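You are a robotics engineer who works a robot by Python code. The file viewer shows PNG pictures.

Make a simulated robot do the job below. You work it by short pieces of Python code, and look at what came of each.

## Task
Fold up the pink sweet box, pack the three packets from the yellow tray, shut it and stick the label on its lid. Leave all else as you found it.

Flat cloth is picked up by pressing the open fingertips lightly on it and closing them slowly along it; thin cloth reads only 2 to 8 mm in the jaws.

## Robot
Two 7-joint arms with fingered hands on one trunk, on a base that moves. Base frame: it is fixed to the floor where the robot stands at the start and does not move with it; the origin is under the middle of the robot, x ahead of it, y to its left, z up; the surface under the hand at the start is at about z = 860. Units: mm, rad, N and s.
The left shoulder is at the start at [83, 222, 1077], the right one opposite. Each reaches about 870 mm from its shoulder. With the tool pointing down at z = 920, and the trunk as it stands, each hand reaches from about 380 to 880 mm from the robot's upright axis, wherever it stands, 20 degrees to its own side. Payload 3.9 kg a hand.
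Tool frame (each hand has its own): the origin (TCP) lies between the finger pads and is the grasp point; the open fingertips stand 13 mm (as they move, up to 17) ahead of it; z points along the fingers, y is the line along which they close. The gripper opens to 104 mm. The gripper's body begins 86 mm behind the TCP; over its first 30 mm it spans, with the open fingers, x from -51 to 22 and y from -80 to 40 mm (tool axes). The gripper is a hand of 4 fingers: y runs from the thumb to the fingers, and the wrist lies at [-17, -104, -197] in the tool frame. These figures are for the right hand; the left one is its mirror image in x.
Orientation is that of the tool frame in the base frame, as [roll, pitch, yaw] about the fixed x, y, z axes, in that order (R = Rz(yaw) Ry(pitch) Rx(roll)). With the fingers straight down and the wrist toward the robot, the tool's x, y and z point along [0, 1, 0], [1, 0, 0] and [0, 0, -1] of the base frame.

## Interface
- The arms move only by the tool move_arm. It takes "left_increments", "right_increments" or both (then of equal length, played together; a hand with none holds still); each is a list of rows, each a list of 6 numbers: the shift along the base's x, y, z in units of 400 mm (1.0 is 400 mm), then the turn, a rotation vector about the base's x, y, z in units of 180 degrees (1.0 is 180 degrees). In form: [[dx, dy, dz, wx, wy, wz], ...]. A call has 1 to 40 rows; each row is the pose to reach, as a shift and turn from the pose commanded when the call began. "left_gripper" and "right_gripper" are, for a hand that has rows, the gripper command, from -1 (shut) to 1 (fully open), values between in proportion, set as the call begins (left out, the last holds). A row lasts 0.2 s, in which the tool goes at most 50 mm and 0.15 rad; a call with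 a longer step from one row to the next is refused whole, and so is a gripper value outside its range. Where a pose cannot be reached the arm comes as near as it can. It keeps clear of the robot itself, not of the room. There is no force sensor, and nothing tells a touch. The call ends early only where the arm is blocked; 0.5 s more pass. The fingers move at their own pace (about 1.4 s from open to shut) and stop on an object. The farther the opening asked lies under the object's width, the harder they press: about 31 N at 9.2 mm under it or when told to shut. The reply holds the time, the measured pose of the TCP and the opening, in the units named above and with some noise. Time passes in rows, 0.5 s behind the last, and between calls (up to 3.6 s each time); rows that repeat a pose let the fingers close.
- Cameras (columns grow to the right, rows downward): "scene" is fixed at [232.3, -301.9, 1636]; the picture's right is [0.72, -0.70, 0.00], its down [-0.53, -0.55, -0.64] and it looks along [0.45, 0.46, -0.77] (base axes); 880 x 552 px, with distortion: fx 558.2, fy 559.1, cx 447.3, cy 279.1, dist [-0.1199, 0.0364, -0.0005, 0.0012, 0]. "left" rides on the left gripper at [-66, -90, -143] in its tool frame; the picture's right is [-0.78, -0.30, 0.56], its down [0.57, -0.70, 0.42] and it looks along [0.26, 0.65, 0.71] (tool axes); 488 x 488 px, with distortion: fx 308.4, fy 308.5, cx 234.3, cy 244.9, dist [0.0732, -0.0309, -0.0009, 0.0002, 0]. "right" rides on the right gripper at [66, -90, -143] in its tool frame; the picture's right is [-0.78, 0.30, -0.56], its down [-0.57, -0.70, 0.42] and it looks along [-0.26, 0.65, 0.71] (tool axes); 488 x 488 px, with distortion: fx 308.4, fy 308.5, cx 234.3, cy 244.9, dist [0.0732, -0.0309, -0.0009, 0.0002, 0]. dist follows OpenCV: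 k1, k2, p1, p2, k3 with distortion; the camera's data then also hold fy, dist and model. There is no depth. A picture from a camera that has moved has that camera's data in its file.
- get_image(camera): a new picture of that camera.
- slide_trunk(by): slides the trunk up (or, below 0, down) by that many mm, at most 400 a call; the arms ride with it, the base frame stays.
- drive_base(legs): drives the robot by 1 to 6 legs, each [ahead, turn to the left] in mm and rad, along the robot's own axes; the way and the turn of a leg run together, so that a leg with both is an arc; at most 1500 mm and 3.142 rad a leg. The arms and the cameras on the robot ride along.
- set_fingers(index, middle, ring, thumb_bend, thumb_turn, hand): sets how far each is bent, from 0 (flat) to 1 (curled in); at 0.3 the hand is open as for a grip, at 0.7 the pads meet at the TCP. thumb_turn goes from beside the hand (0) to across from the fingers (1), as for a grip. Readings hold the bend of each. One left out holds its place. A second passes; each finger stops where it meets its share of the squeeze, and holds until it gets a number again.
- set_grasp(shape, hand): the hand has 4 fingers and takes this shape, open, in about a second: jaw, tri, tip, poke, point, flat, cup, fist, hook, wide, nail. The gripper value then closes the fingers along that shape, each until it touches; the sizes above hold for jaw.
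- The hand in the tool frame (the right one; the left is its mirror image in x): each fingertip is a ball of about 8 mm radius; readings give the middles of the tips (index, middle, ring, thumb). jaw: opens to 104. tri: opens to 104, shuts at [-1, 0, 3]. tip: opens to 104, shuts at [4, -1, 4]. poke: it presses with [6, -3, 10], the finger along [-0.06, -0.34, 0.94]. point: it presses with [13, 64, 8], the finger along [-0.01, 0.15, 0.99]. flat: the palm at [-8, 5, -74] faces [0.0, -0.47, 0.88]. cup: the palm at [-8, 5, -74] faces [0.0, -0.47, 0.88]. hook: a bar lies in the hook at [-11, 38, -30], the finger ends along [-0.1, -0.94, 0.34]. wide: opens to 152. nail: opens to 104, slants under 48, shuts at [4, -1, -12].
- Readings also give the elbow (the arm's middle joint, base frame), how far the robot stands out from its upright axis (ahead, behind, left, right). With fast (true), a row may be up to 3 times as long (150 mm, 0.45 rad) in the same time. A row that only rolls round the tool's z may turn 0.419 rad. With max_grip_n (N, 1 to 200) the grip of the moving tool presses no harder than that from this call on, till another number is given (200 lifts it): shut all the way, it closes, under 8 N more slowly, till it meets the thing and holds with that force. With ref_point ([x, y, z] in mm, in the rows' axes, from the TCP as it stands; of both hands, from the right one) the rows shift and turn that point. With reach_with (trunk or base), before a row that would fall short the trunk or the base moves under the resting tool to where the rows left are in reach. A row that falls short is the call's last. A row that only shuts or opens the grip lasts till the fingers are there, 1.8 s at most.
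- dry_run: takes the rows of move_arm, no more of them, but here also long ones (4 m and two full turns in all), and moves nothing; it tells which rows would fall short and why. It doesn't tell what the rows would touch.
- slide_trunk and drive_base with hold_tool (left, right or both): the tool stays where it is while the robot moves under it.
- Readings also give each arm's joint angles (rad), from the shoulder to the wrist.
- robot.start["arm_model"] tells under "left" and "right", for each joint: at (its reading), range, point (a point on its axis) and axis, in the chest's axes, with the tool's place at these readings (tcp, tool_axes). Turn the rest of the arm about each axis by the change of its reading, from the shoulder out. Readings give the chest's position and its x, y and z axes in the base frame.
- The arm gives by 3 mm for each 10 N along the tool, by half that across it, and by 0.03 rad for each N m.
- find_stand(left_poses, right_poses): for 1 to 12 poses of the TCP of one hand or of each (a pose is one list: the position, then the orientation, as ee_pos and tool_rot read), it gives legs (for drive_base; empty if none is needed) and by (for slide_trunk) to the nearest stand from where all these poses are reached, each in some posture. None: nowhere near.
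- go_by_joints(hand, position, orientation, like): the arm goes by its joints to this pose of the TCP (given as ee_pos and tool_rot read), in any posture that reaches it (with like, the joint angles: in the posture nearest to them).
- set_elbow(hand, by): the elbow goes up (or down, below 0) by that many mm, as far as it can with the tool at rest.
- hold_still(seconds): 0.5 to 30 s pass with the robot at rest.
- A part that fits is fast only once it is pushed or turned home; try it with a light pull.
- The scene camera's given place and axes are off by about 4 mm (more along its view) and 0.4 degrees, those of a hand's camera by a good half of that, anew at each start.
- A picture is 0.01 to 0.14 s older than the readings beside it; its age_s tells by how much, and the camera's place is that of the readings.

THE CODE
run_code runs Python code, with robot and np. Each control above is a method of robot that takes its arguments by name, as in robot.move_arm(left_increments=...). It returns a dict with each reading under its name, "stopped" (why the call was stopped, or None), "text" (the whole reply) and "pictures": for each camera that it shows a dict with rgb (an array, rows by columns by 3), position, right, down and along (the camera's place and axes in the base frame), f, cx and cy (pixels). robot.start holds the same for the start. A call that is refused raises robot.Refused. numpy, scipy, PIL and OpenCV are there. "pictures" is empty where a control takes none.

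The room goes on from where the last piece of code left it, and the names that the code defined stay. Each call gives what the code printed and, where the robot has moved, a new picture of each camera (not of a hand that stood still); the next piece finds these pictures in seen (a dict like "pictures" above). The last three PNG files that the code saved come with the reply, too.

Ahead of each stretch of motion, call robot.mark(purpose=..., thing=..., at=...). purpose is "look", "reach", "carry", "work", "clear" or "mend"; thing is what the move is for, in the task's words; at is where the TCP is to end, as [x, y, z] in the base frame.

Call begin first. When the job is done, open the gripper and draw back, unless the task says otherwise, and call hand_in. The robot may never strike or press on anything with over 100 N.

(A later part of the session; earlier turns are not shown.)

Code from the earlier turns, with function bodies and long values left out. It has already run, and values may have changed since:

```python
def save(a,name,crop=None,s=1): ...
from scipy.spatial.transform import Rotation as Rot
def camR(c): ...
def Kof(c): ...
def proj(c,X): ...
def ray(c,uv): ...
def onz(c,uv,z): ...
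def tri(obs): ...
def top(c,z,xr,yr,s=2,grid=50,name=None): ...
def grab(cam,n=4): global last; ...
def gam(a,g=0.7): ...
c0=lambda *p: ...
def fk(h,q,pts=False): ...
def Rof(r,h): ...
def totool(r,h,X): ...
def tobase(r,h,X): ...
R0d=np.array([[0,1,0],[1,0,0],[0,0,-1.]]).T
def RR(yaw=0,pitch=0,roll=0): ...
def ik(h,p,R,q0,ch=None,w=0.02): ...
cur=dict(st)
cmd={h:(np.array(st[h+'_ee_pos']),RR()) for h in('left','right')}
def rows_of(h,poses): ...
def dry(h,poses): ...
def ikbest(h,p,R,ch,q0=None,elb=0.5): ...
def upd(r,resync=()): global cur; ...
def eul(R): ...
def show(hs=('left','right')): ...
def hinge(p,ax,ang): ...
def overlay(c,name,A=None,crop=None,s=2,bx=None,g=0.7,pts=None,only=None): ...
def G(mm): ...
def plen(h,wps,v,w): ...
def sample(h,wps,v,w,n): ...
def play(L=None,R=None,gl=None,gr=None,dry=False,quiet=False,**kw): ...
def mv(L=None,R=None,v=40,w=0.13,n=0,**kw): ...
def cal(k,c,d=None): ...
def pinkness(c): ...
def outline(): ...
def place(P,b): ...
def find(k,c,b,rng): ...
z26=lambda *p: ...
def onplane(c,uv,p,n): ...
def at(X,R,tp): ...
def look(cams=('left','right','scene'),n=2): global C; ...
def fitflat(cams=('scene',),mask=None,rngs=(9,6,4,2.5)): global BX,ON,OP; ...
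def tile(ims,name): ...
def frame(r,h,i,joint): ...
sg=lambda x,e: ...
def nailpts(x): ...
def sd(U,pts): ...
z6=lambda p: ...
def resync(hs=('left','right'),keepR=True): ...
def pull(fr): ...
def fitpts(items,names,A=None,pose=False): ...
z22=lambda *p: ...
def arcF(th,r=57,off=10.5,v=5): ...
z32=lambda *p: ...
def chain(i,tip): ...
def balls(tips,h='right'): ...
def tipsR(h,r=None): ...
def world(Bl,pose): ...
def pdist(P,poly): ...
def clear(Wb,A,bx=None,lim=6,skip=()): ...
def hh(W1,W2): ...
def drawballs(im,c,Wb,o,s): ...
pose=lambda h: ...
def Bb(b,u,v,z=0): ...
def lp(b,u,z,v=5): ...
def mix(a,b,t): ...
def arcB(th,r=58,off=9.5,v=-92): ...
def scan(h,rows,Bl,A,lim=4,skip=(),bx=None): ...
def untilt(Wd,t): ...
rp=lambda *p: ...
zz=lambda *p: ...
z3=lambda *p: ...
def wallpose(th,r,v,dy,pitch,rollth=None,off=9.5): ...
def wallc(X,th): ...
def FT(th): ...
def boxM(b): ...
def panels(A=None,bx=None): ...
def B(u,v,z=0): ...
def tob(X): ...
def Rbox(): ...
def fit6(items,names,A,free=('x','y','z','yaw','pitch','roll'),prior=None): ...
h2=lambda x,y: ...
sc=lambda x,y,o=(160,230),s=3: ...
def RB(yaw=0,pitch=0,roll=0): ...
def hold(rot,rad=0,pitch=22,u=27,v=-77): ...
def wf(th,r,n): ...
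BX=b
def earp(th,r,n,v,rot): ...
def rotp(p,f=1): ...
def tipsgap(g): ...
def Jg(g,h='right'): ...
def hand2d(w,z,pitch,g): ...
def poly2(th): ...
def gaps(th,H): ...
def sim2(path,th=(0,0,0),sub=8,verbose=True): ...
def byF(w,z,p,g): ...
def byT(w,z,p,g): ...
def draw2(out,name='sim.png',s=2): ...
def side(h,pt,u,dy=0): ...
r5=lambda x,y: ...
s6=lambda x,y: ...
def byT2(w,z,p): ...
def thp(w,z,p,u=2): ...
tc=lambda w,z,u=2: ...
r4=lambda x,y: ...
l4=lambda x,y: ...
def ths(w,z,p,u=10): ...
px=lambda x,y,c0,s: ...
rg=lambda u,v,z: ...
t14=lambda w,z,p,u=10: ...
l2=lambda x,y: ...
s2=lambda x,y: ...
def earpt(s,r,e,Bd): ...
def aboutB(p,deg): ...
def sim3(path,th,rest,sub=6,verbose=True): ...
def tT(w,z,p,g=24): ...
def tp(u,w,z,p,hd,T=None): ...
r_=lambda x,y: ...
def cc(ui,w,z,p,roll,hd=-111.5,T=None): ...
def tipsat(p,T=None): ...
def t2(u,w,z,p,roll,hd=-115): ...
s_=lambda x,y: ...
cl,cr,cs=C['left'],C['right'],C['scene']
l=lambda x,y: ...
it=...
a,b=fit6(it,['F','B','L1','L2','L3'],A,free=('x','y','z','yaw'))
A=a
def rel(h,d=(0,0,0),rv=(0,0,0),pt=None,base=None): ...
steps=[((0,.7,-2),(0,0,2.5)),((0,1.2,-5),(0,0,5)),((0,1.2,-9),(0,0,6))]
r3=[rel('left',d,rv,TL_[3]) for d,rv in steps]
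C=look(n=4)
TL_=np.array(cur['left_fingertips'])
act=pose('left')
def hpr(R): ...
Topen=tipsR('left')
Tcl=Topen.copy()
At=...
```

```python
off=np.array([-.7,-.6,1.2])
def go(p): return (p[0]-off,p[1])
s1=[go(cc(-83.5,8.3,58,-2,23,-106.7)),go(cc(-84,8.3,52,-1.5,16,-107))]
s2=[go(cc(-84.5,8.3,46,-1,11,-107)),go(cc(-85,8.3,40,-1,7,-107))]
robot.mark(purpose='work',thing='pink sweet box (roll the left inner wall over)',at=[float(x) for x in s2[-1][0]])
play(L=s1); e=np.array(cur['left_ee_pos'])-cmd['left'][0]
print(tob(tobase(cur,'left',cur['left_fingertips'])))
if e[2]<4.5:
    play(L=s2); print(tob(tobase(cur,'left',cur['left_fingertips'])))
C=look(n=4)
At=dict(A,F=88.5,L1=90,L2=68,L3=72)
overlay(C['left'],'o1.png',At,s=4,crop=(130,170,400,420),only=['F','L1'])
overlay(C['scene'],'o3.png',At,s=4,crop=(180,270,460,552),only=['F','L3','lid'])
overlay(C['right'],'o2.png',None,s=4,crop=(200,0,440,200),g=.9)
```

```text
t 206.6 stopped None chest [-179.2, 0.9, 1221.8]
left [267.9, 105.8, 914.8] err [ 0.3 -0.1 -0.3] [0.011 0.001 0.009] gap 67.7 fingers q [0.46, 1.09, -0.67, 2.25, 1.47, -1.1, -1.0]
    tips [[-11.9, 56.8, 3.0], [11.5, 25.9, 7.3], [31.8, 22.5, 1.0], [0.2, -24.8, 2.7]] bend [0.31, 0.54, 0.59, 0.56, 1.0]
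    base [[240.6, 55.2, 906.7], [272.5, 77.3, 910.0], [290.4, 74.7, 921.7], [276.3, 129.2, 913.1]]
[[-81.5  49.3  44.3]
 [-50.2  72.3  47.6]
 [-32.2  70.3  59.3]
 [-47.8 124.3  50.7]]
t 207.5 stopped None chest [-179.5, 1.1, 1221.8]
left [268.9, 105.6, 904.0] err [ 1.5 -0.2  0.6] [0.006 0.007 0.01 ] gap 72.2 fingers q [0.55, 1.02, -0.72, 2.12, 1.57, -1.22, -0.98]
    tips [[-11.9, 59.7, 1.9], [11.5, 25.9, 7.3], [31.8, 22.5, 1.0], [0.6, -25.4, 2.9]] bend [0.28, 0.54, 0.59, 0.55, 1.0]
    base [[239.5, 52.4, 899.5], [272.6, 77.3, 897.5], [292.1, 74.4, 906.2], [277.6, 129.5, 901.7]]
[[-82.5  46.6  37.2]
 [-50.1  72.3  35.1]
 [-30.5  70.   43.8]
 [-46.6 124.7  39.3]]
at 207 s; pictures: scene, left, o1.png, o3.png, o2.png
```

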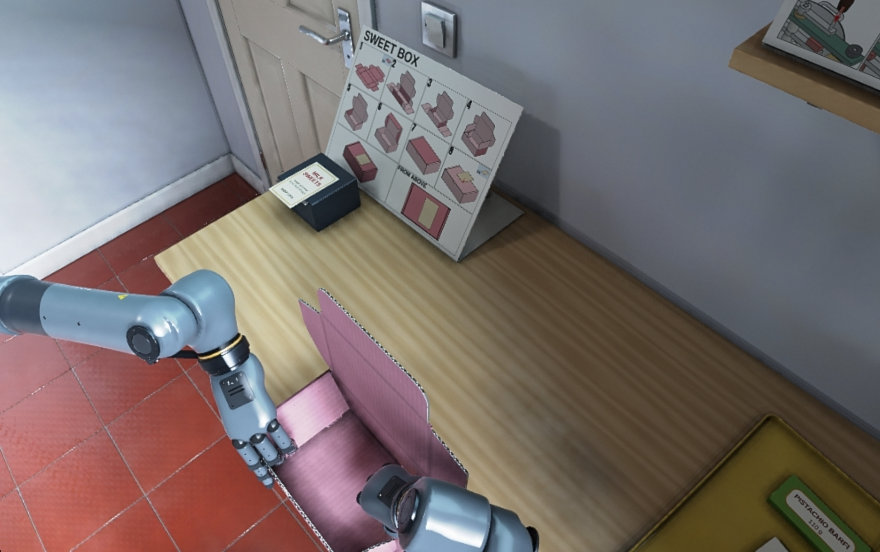

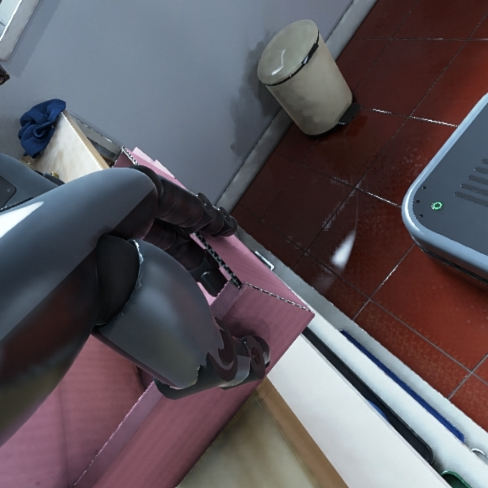

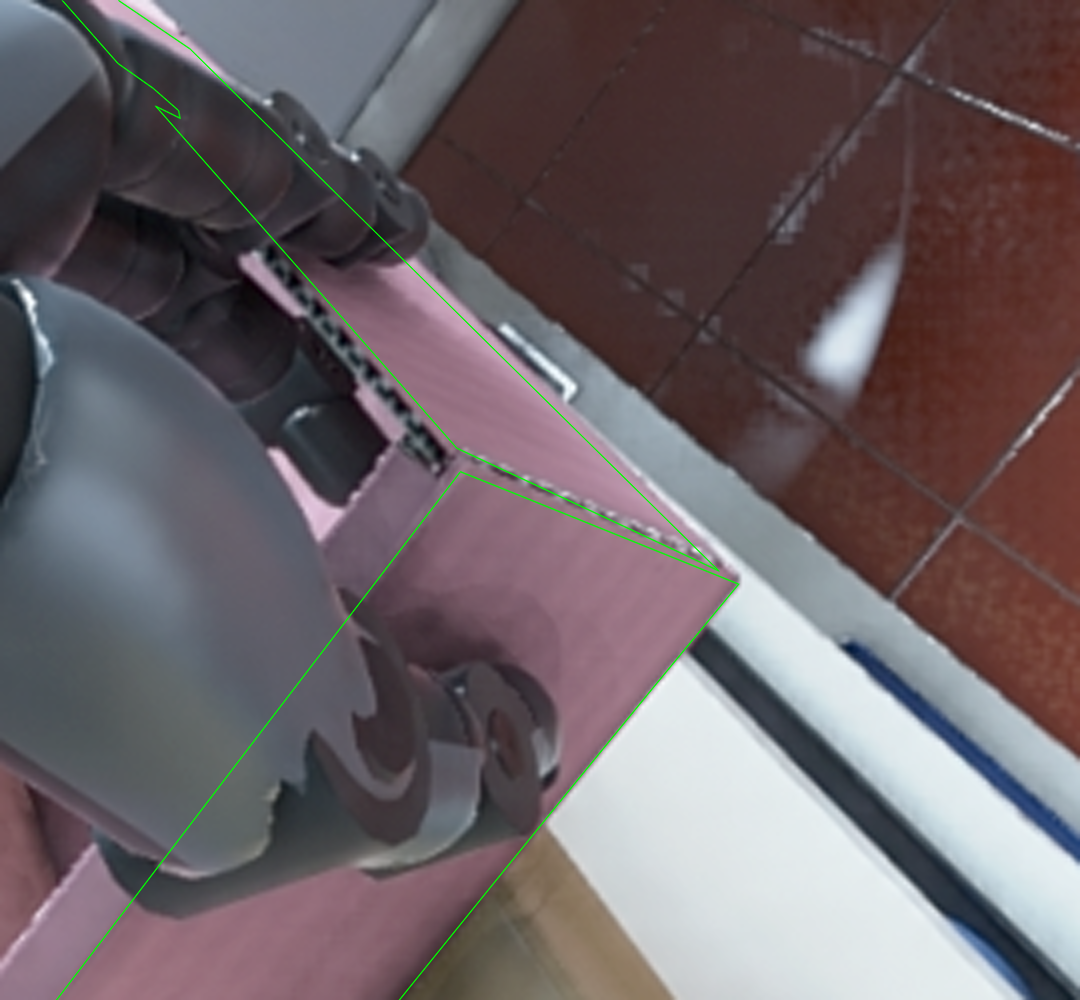

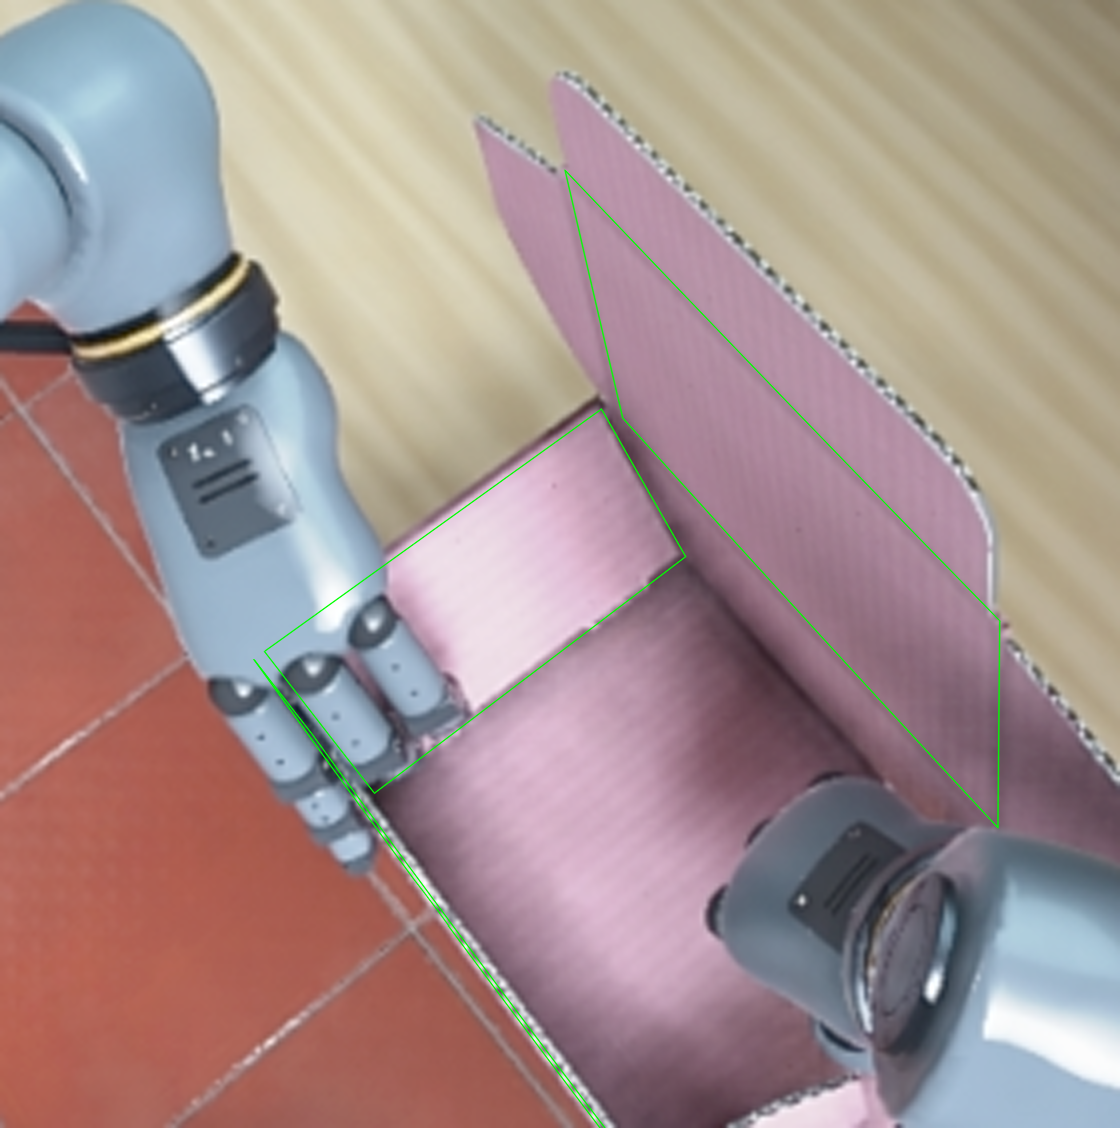

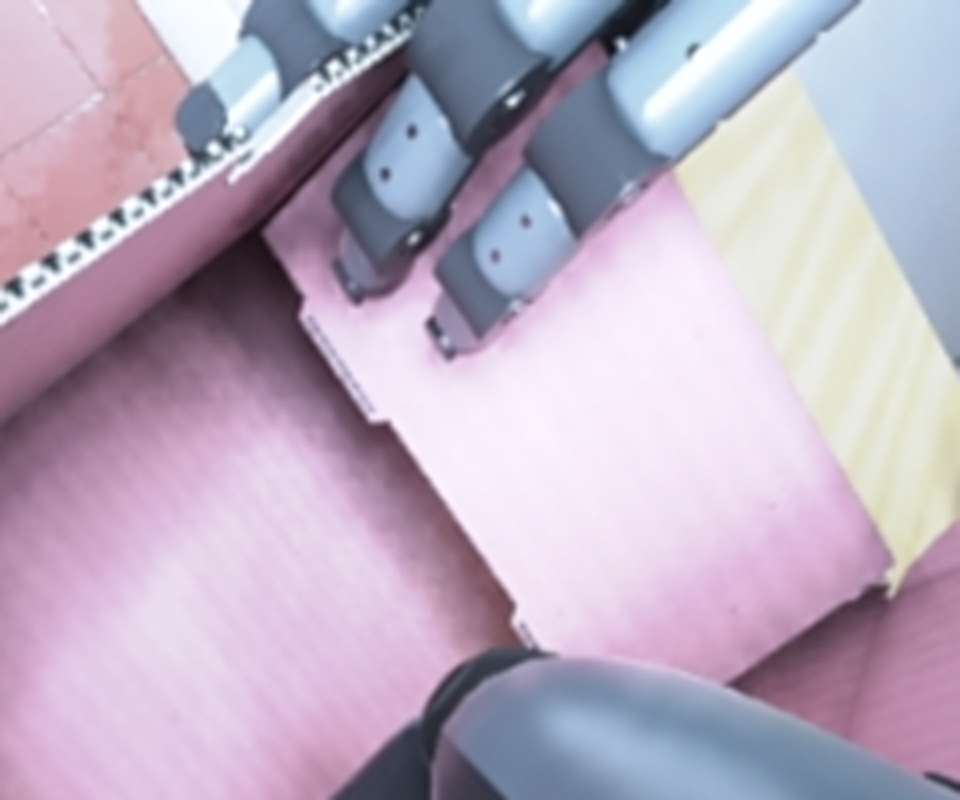

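```python
upd(robot.set_fingers(middle=0.8,ring=0.85,hand='left')); show(['left'])
upd(robot.hold_still(seconds=1.5)); show(['left'])
print(tob(tobase(cur,'left',cur['left_fingertips'])))
C=look(n=4)
overlay(C['left'],'o1.png',At,s=4,crop=(130,170,400,420),only=['F','L1'])
overlay(C['right'],'o2.png',None,s=4,crop=(200,0,440,200),g=.9)
```

```text
t 208.6 stopped None chest [-179.2, 0.6, 1221.8]
left [269.4, 103.6, 904.2] err [ 2.  -2.2  0.8] [0.008 0.008 0.008] gap 78.8 fingers q [0.55, 1.02, -0.72, 2.12, 1.57, -1.22, -0.97]
    tips [[-12.6, 64.7, 0.2], [10.0, 13.7, 4.4], [28.7, -5.9, -11.4], [1.3, -28.6, 3.5]] bend [0.26, 0.66, 0.77, 0.56, 1.0]
    base [[237.5, 46.0, 901.1], [275.1, 87.4, 900.6], [297.0, 100.5, 918.9], [279.9, 130.3, 901.5]]
t 210.1 stopped None chest [-179.2, 0.6, 1221.8]
left [269.4, 103.6, 904.1] err [ 2.  -2.2  0.7] [0.01  0.007 0.008] gap 78.7 fingers q [0.55, 1.02, -0.72, 2.12, 1.57, -1.22, -0.97]
    tips [[-12.6, 64.7, 0.2], [10.0, 13.7, 4.4], [29.1, -7.0, -13.3], [1.3, -28.6, 3.5]] bend [0.26, 0.66, 0.77, 0.57, 1.0]
    base [[237.5, 46.0, 900.9], [275.1, 87.4, 900.5], [297.5, 101.4, 920.7], [279.9, 130.3, 901.5]]
[[-84.3  40.1  38.5]
 [-47.9  82.5  38.1]
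 [-25.9  97.1  58.4]
 [-44.3 125.6  39.1]]
at 210 s; pictures: scene, left, o1.png, o2.png
```

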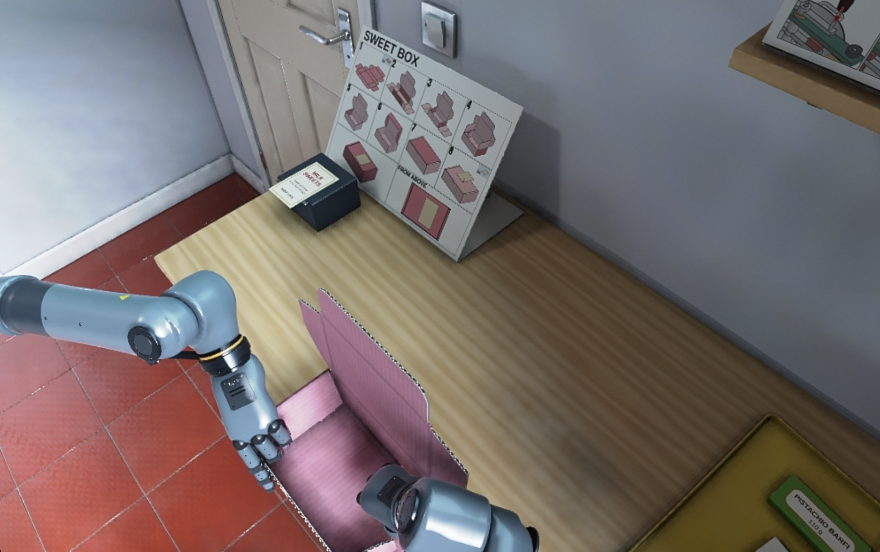

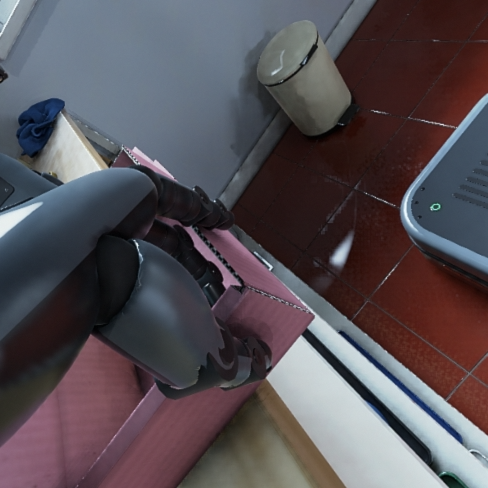

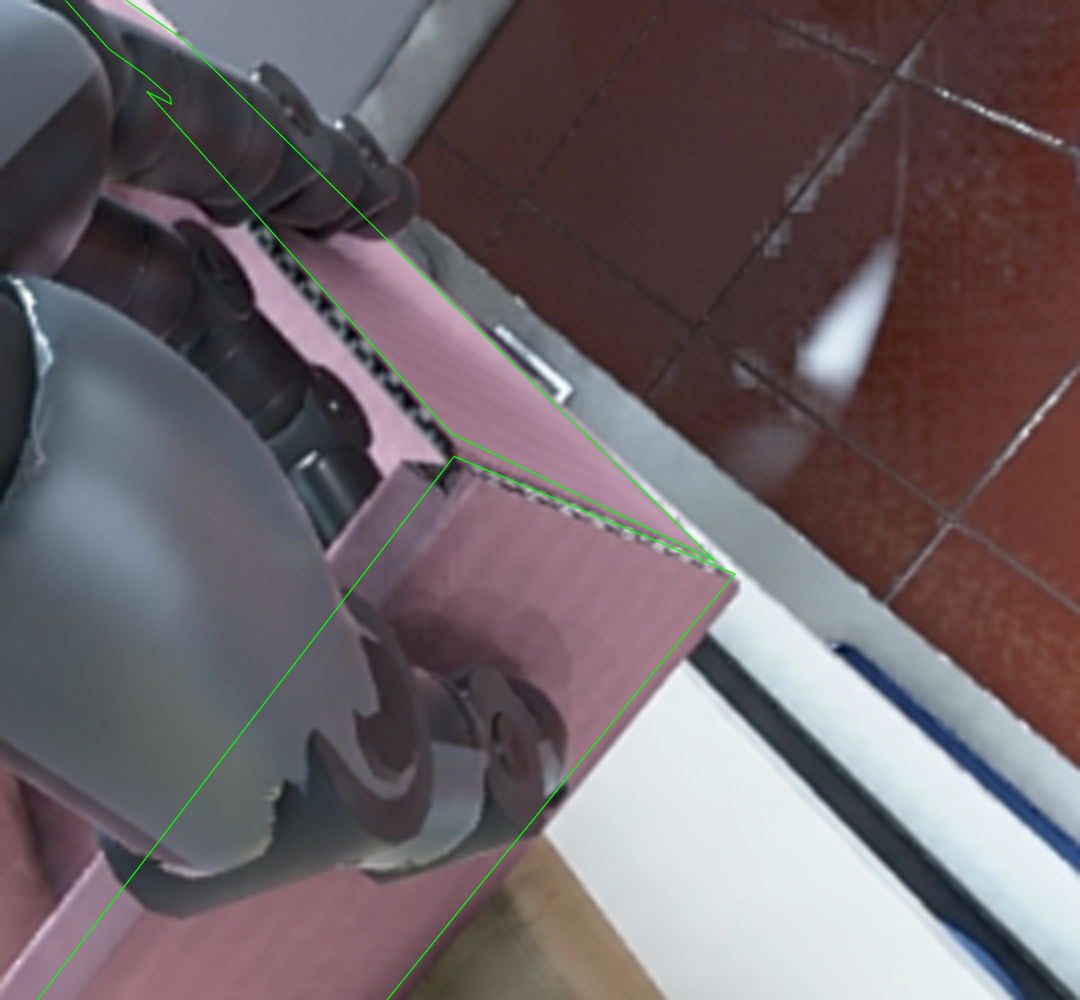

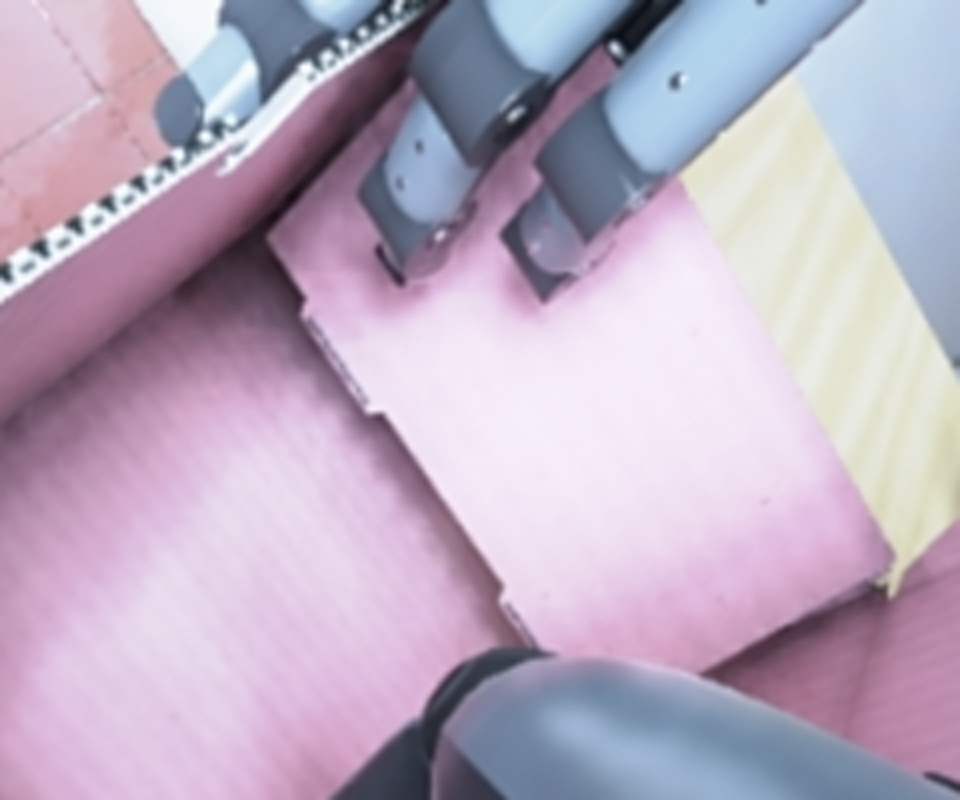

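```python
cl,cr,cs=C['left'],C['right'],C['scene']
save(gam(C['scene']['rgb'],0.8),'s.png',crop=(240,350,380,490),s=7)
save(gam(C['left']['rgb'],0.6),'l.png',crop=(60,260,330,488),s=4)
```

```text
at 210 s; pictures: s.png, l.png
```

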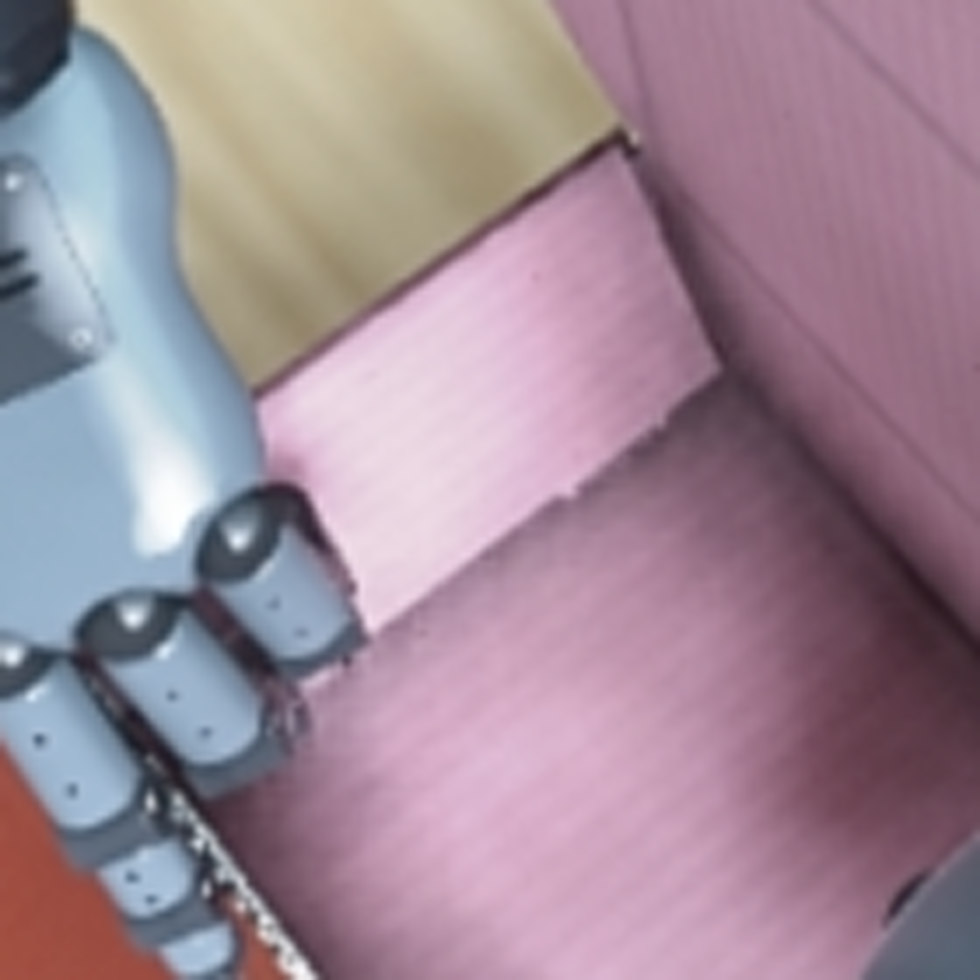

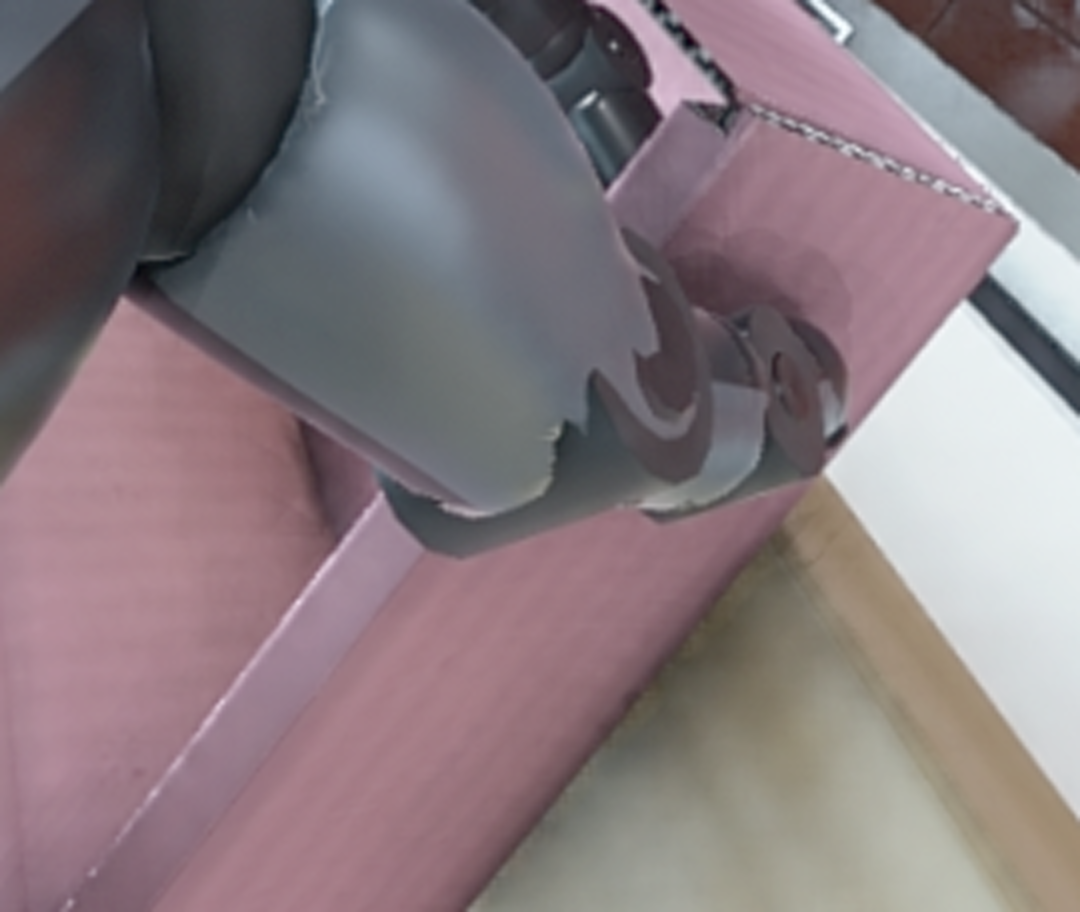

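```python
l=lambda x,y:px(x,y,(60,260),4); s_=lambda x,y:px(x,y,(240,350),7); r_=lambda x,y:px(x,y,(200,0),4)
it=[(cl,'L1',0,l(1012,222)),(cl,'L1',1,l(746,110)),(cl,'L2',1,l(686,102)),(cl,'L2',0,l(727,130)),(cl,'F',2,l(732,102)),
(cr,'L3',1,r_(268,237)),(cr,'L3',3,r_(888,566)),(cs,'L3',2,s_(722,372)),(cs,'L3',3,s_(620,148)),(cs,'L1',2,s_(622,130))]
a,b=fit6(it,['F','L1','L2','L3'],dict(A,F=88,L1=88,L2=70,L3=80),free=('x','y'))
old=dict(BX);BX.update(b)
S,N=world(balls(tipsR('left'),'left'),pose('left'));P=panels(a)
for pn in('F','L3','L1'):
    d=pdist(S[:,:3],P[pn])-S[:,3]-1
    for f in('ind','mid','rin','thu'):
        m=np.array([n[:3]==f for n in N]);i=np.argmin(d[m])
        if d[m][i]<8:print(pn,N[m][i],round(d[m][i],1))
print(tob(P['L3']));BX.update(old)
overlay(C['right'],'o2.png',a,bx=b,s=4,crop=(200,0,440,200),g=.9,only=['L3','B','BL'])
print(cur['text'])
```

```text
{'F': 90.4, 'L1': 89.5, 'L2': 52.4, 'L3': 106.9} {'x': 320.8, 'y': 5.7, 'z': 862.4, 'yaw': -1.6, 'pitch': 0.0, 'roll': 0.0} res [3.  0.2 1.6 0.8 1.4 1.5 0.6 1.2 1.1 0.7]
F index1 -0.5
F middle1 3.4
L3 middleT 6.6
L3 ringT 0.8
L1 thumbT -1.7
[[-71.2 110.9  73. ]
 [-68.7  86.9  11. ]
 [ 68.7  86.9  11. ]
 [ 71.2 110.9  73. ]]
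t: 210.1
left_ee_pos: [269.4, 103.6, 904.1]
left_tool_rot: [-3.117, -0.112, -0.318]
left_finger_gap: 78.7
left_shape: fingers
left_bend: [0.26, 0.66, 0.77, 0.57, 1.0]
left_fingertips: [[-12.6, 64.7, 0.2], [10.0, 13.7, 4.4], [29.1, -7.0, -13.3], [1.3, -28.6, 3.5]]
left_joint angles: [0.553, 1.018, -0.719, 2.124, 1.567, -1.223, -0.972]
left_elbow: [41.6, 444.1, 1100.2]
right_ee_pos: [339.0, -107.5, 875.7]
right_tool_rot: [-3.011, 0.129, -3.03]
right_finger_gap: 0.1
right_shape: jaw
right_bend: [0.71, 0.71, 0.72, 0.69, 1.0]
right_fingertips: [[7.2, 2.6, 3.0], [-10.4, 3.9, 3.2], [-28.5, 1.4, -1.4], [-0.1, -10.3, 2.7]]
right_joint angles: [0.731, 0.929, -0.878, 1.546, -1.564, 1.115, 1.96]
right_elbow: [84.3, -414.1, 1109.1]
trunk travel left (down, up): [-675.0, 265.0]
robot x, y, heading: [-174.0, 2.0, 0.005]
stands out: [596.0, 235.0, 520.0, 493.0]
chest position: [-179.2, 0.6, 1221.8]
chest axes: [[1.0, 0.0026, 0.0023], [-0.0026, 1.0, -0.0004], [-0.0023, 0.0004, 1.0]]
at 210 s; pictures: o2.png
```

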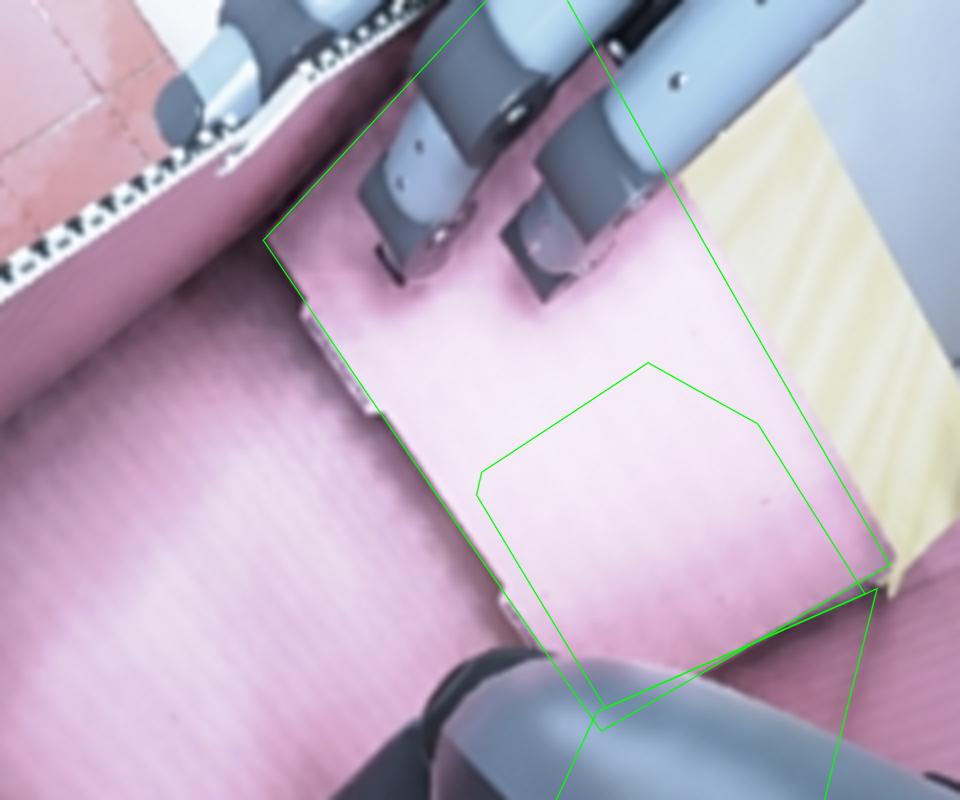

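```python
upd(robot.set_fingers(middle=0.8,ring=0.62,hand='left')); show(['left'])
print(tob(tobase(cur,'left',cur['left_fingertips'])))
C=look(n=4)
overlay(C['left'],'o1.png',None,s=4,crop=(130,170,400,420))
overlay(C['right'],'o2.png',None,s=4,crop=(200,0,440,200),g=.9)
```

```text
t 210.9 stopped None chest [-179.1, 0.2, 1221.8]
left [267.3, 102.0, 901.9] err [-0.1 -3.8 -1.5] [0.006 0.007 0.004] gap 70.8 fingers q [0.55, 1.02, -0.72, 2.12, 1.57, -1.22, -0.98]
    tips [[-12.0, 55.3, 3.9], [10.9, -5.8, -7.5], [31.5, 17.0, -0.7], [1.3, -29.9, 2.7]] bend [0.33, 0.77, 0.64, 0.55, 1.0]
    base [[239.1, 53.2, 895.5], [278.5, 104.2, 910.7], [291.6, 76.0, 905.8], [278.2, 129.9, 900.0]]
[[-82.9  47.3  33.1]
 [-44.9  99.4  48.3]
 [-31.1  71.6  43.4]
 [-46.  125.1  37.6]]
at 211 s; pictures: scene, left, o1.png, o2.png
```

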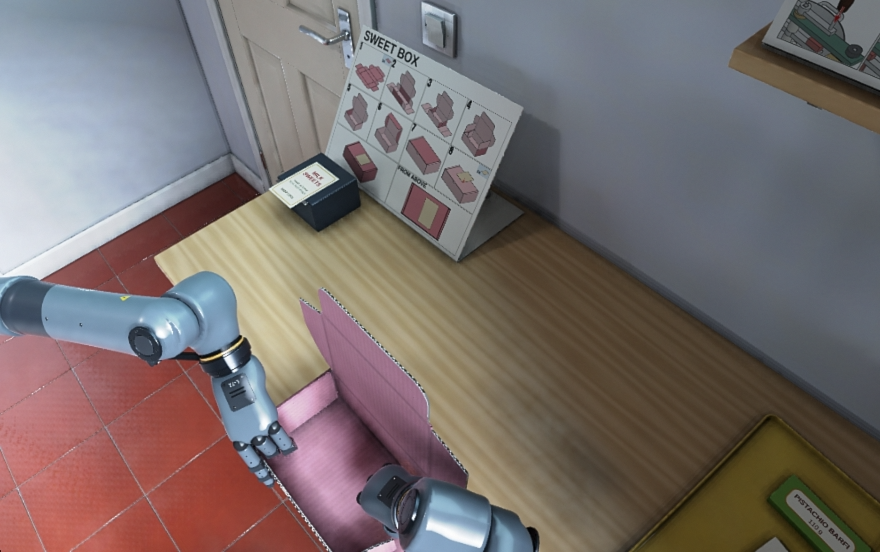

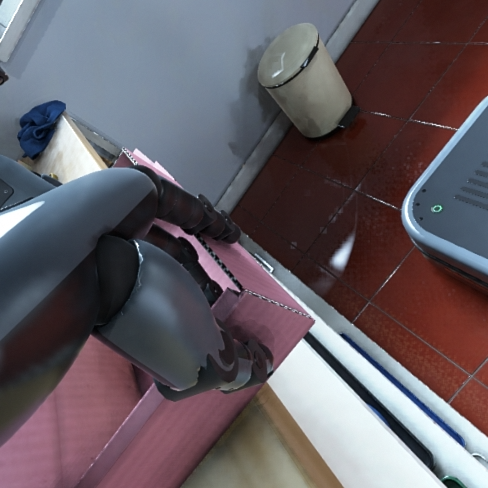

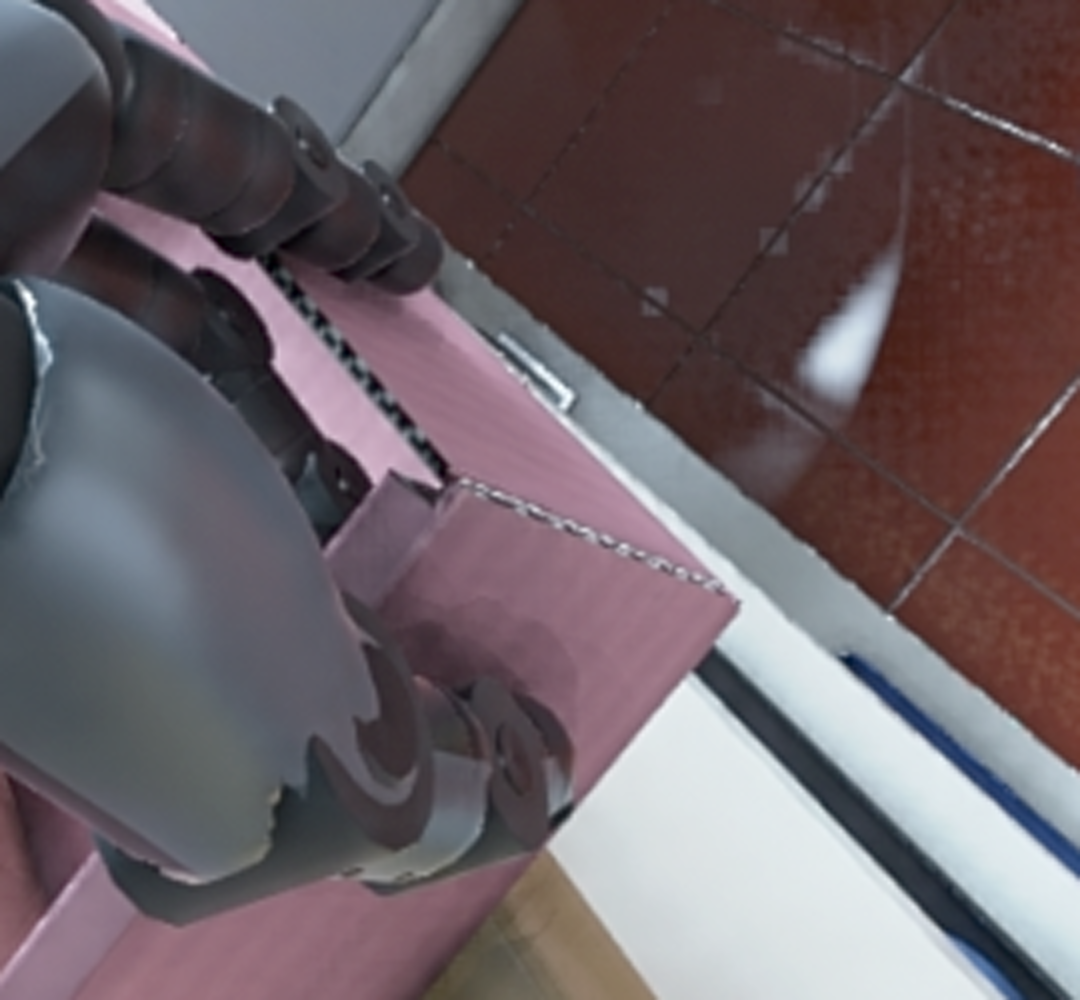

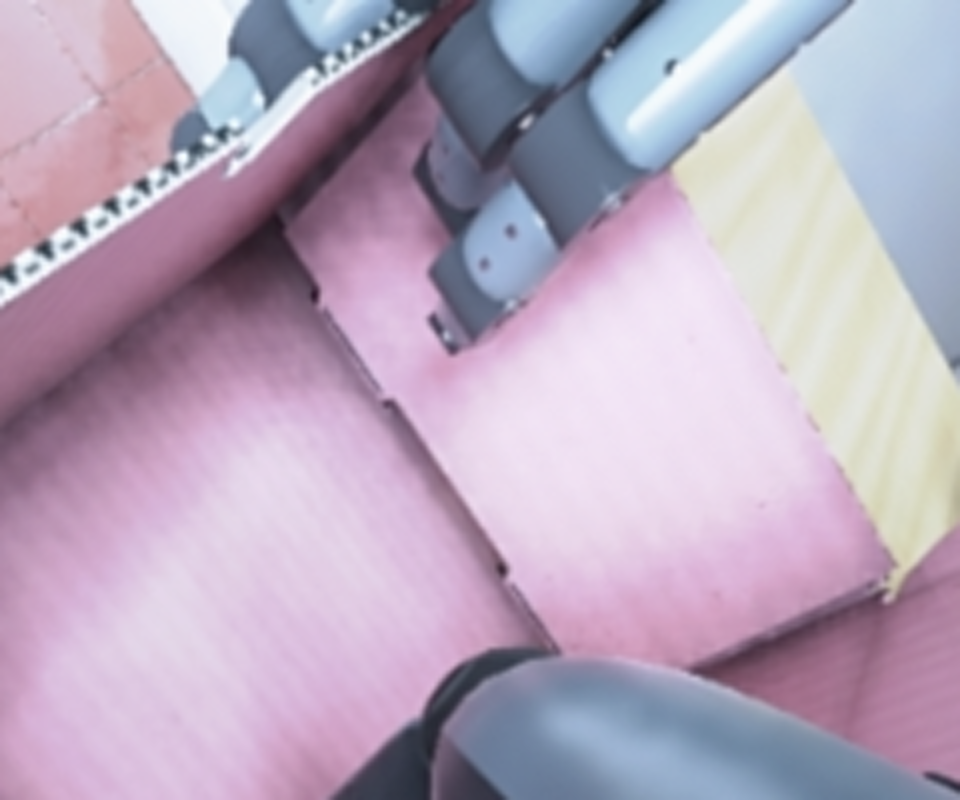

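```python
cl,cr,cs=C['left'],C['right'],C['scene']
C=look(n=8);cl,cr,cs=C['left'],C['right'],C['scene']
save(gam(C['scene']['rgb'],0.8),'s.png',crop=(270,355,360,445),s=11)
save(gam(C['left']['rgb'],0.6),'l.png',crop=(200,260,330,350),s=8)
save(gam(C['right']['rgb'],0.8),'r.png',crop=(255,35,355,170),s=8)
```

```text
at 211 s; pictures: s.png, l.png, r.png
```

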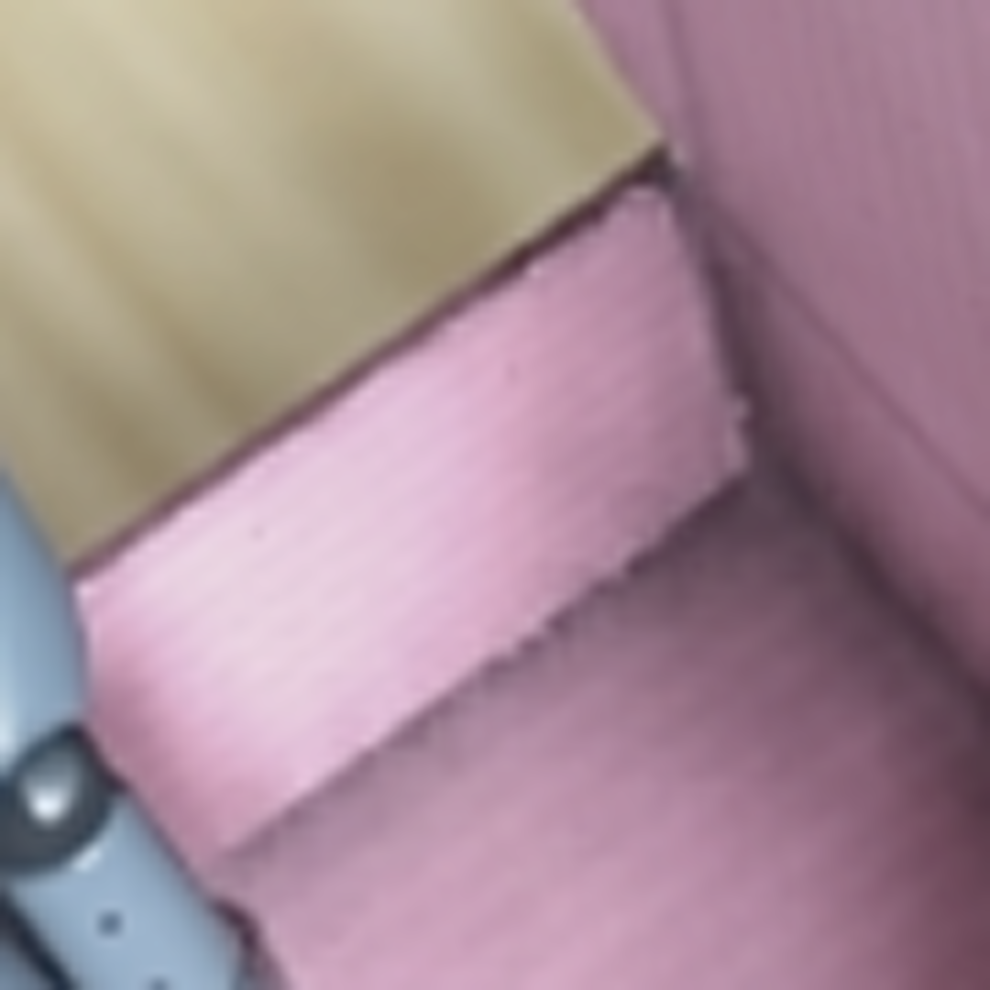

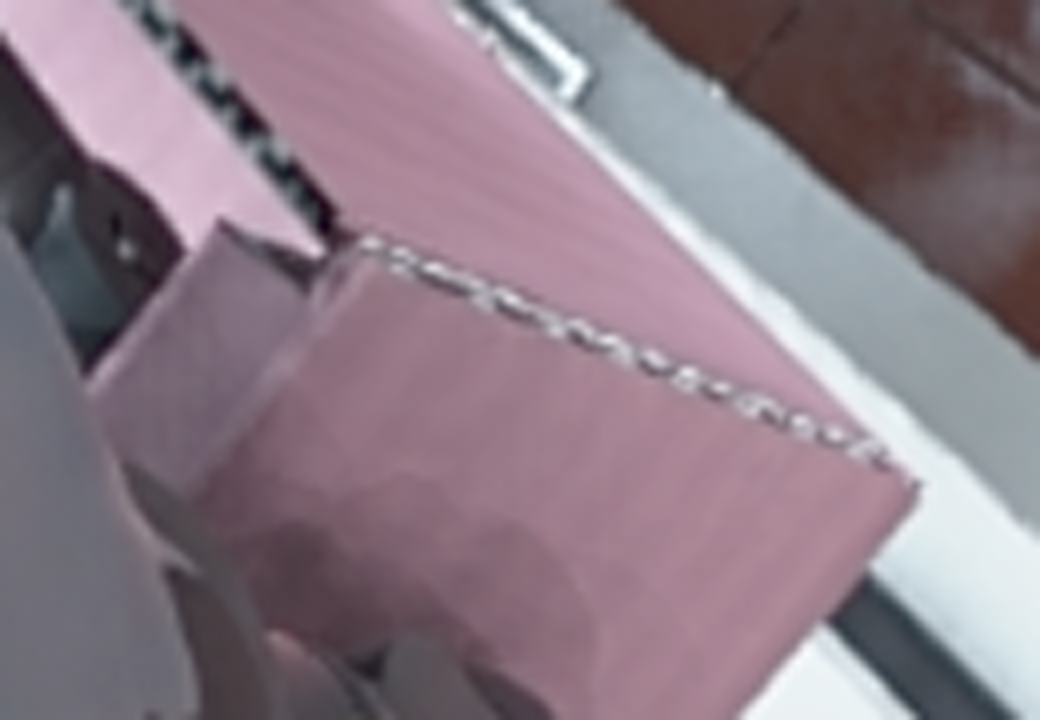

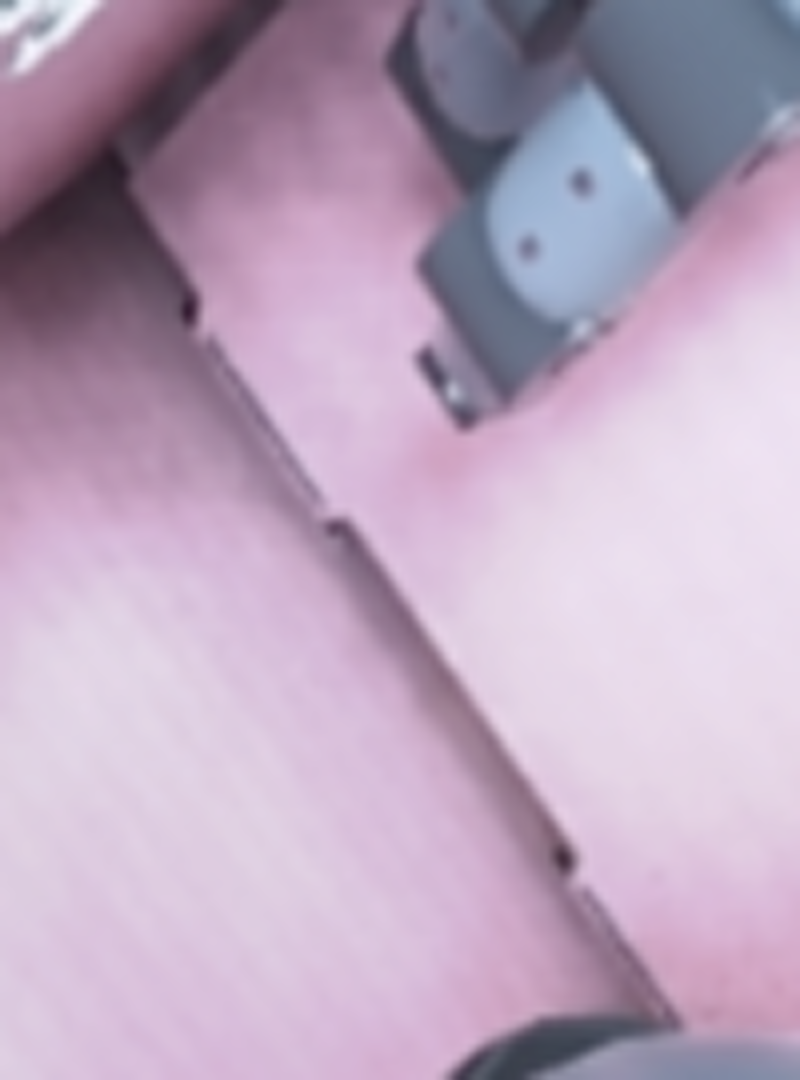

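```python
l=lambda x,y:px(x,y,(200,260),8); r_=lambda x,y:px(x,y,(255,35),8)
BX.update(y=5.5)
nu=Rbox()@np.array([1.,0,0]);nv=Rbox()@np.array([0,1.,0])
def onu(c,p,u): 
    o,d=c['position'],ray(c,p); d=np.array(d).reshape(-1)[-3:]; t=((B(u,0,0)-o)@nu)/(d@nu); return tob(o+t*d)[0]
def onv(c,p,v):
    o,d=c['position'],ray(c,p); d=np.array(d).reshape(-1)[-3:]; t=((B(0,v,0)-o)@nv)/(d@nv); return tob(o+t*d)[0]
def onh(c,p,z):
    o,d=c['position'],ray(c,p); d=np.array(d).reshape(-1)[-3:]; t=(B(0,0,z)[2]-o[2])/d[2]; return tob(o+t*d)[0]
print('wall top outer',onu(cl,l(368,256),-74.4),'wall bottom',onu(cl,l(918,490),-74.4),'strip low',onu(cl,l(310,293),-71.2),'strip high',onu(cl,l(222,220),-71.2))
print('slot dark',onh(cr,r_(186,316),1),onh(cr,r_(335,527),1),onh(cr,r_(562,860),1))
for v in(106,108,110): print(v,'flap edge',onv(cr,r_(348,520),v),'tab',onv(cr,r_(322,535),v),'corner',onv(cr,r_(130,186),v))
```

```text
wall top outer [-74.4 113.8  67.6] wall bottom [-74.4 116.4   4. ] strip low [-71.2 114.1  70.1] strip high [-71.2 108.8  73.7]
slot dark [-52.8 109.6   1. ] [-23.2 110.9   1. ] [ 27.1 110.8   1. ]
106 flap edge [-23.4 106.    5.3] tab [-23.9 106.    1.7] corner [-67.2 106.    5.9]
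108 flap edge [-23.2 108.    4.3] tab [-23.7 108.    0.6] corner [-67.3 108.    4.9]
110 flap edge [-23.  110.    3.3] tab [-23.5 110.   -0.4] corner [-67.4 110.    3.9]
at 211 s; pictures: none, as the robot has not moved
```

```python
s_=lambda x,y:px(x,y,(270,355),11)
for v in(102,104,106,108,110): print(v,'scene edge',onv(cs,s_(745,466),v),onv(cs,s_(400,730),v),'right edge',onv(cr,r_(450,675),v),' scene top',onv(cs,s_(655,188),v))
overlay(cs,'o3.png',dict(A,F=90,L1=91,L2=56,L3=120),s=11,crop=(270,355,360,445),only=['L3','slotL1','slotL-1','B'],g=.6)
```

```text
102 scene edge [ 67.9 102.    6.3] [  8.9 102.    4.6] right edge [ -2.  102.    7.1]  scene top [ 68.2 102.   82.2]
104 scene edge [ 68.6 104.    2.6] [  9.4 104.    0.8] right edge [ -1.7 104.    6. ]  scene top [ 68.9 104.   78.9]
106 scene edge [ 69.3 106.   -1.1] [  9.8 106.   -2.9] right edge [ -1.3 106.    5. ]  scene top [ 69.6 106.   75.5]
108 scene edge [ 70.  108.   -4.9] [ 10.2 108.   -6.6] right edge [ -1. 108.   4.]  scene top [ 70.4 108.   72.2]
110 scene edge [ 70.8 110.   -8.6] [ 10.7 110.  -10.3] right edge [ -0.6 110.    3. ]  scene top [ 71.1 110.   68.8]
at 211 s; pictures: o3.png
```

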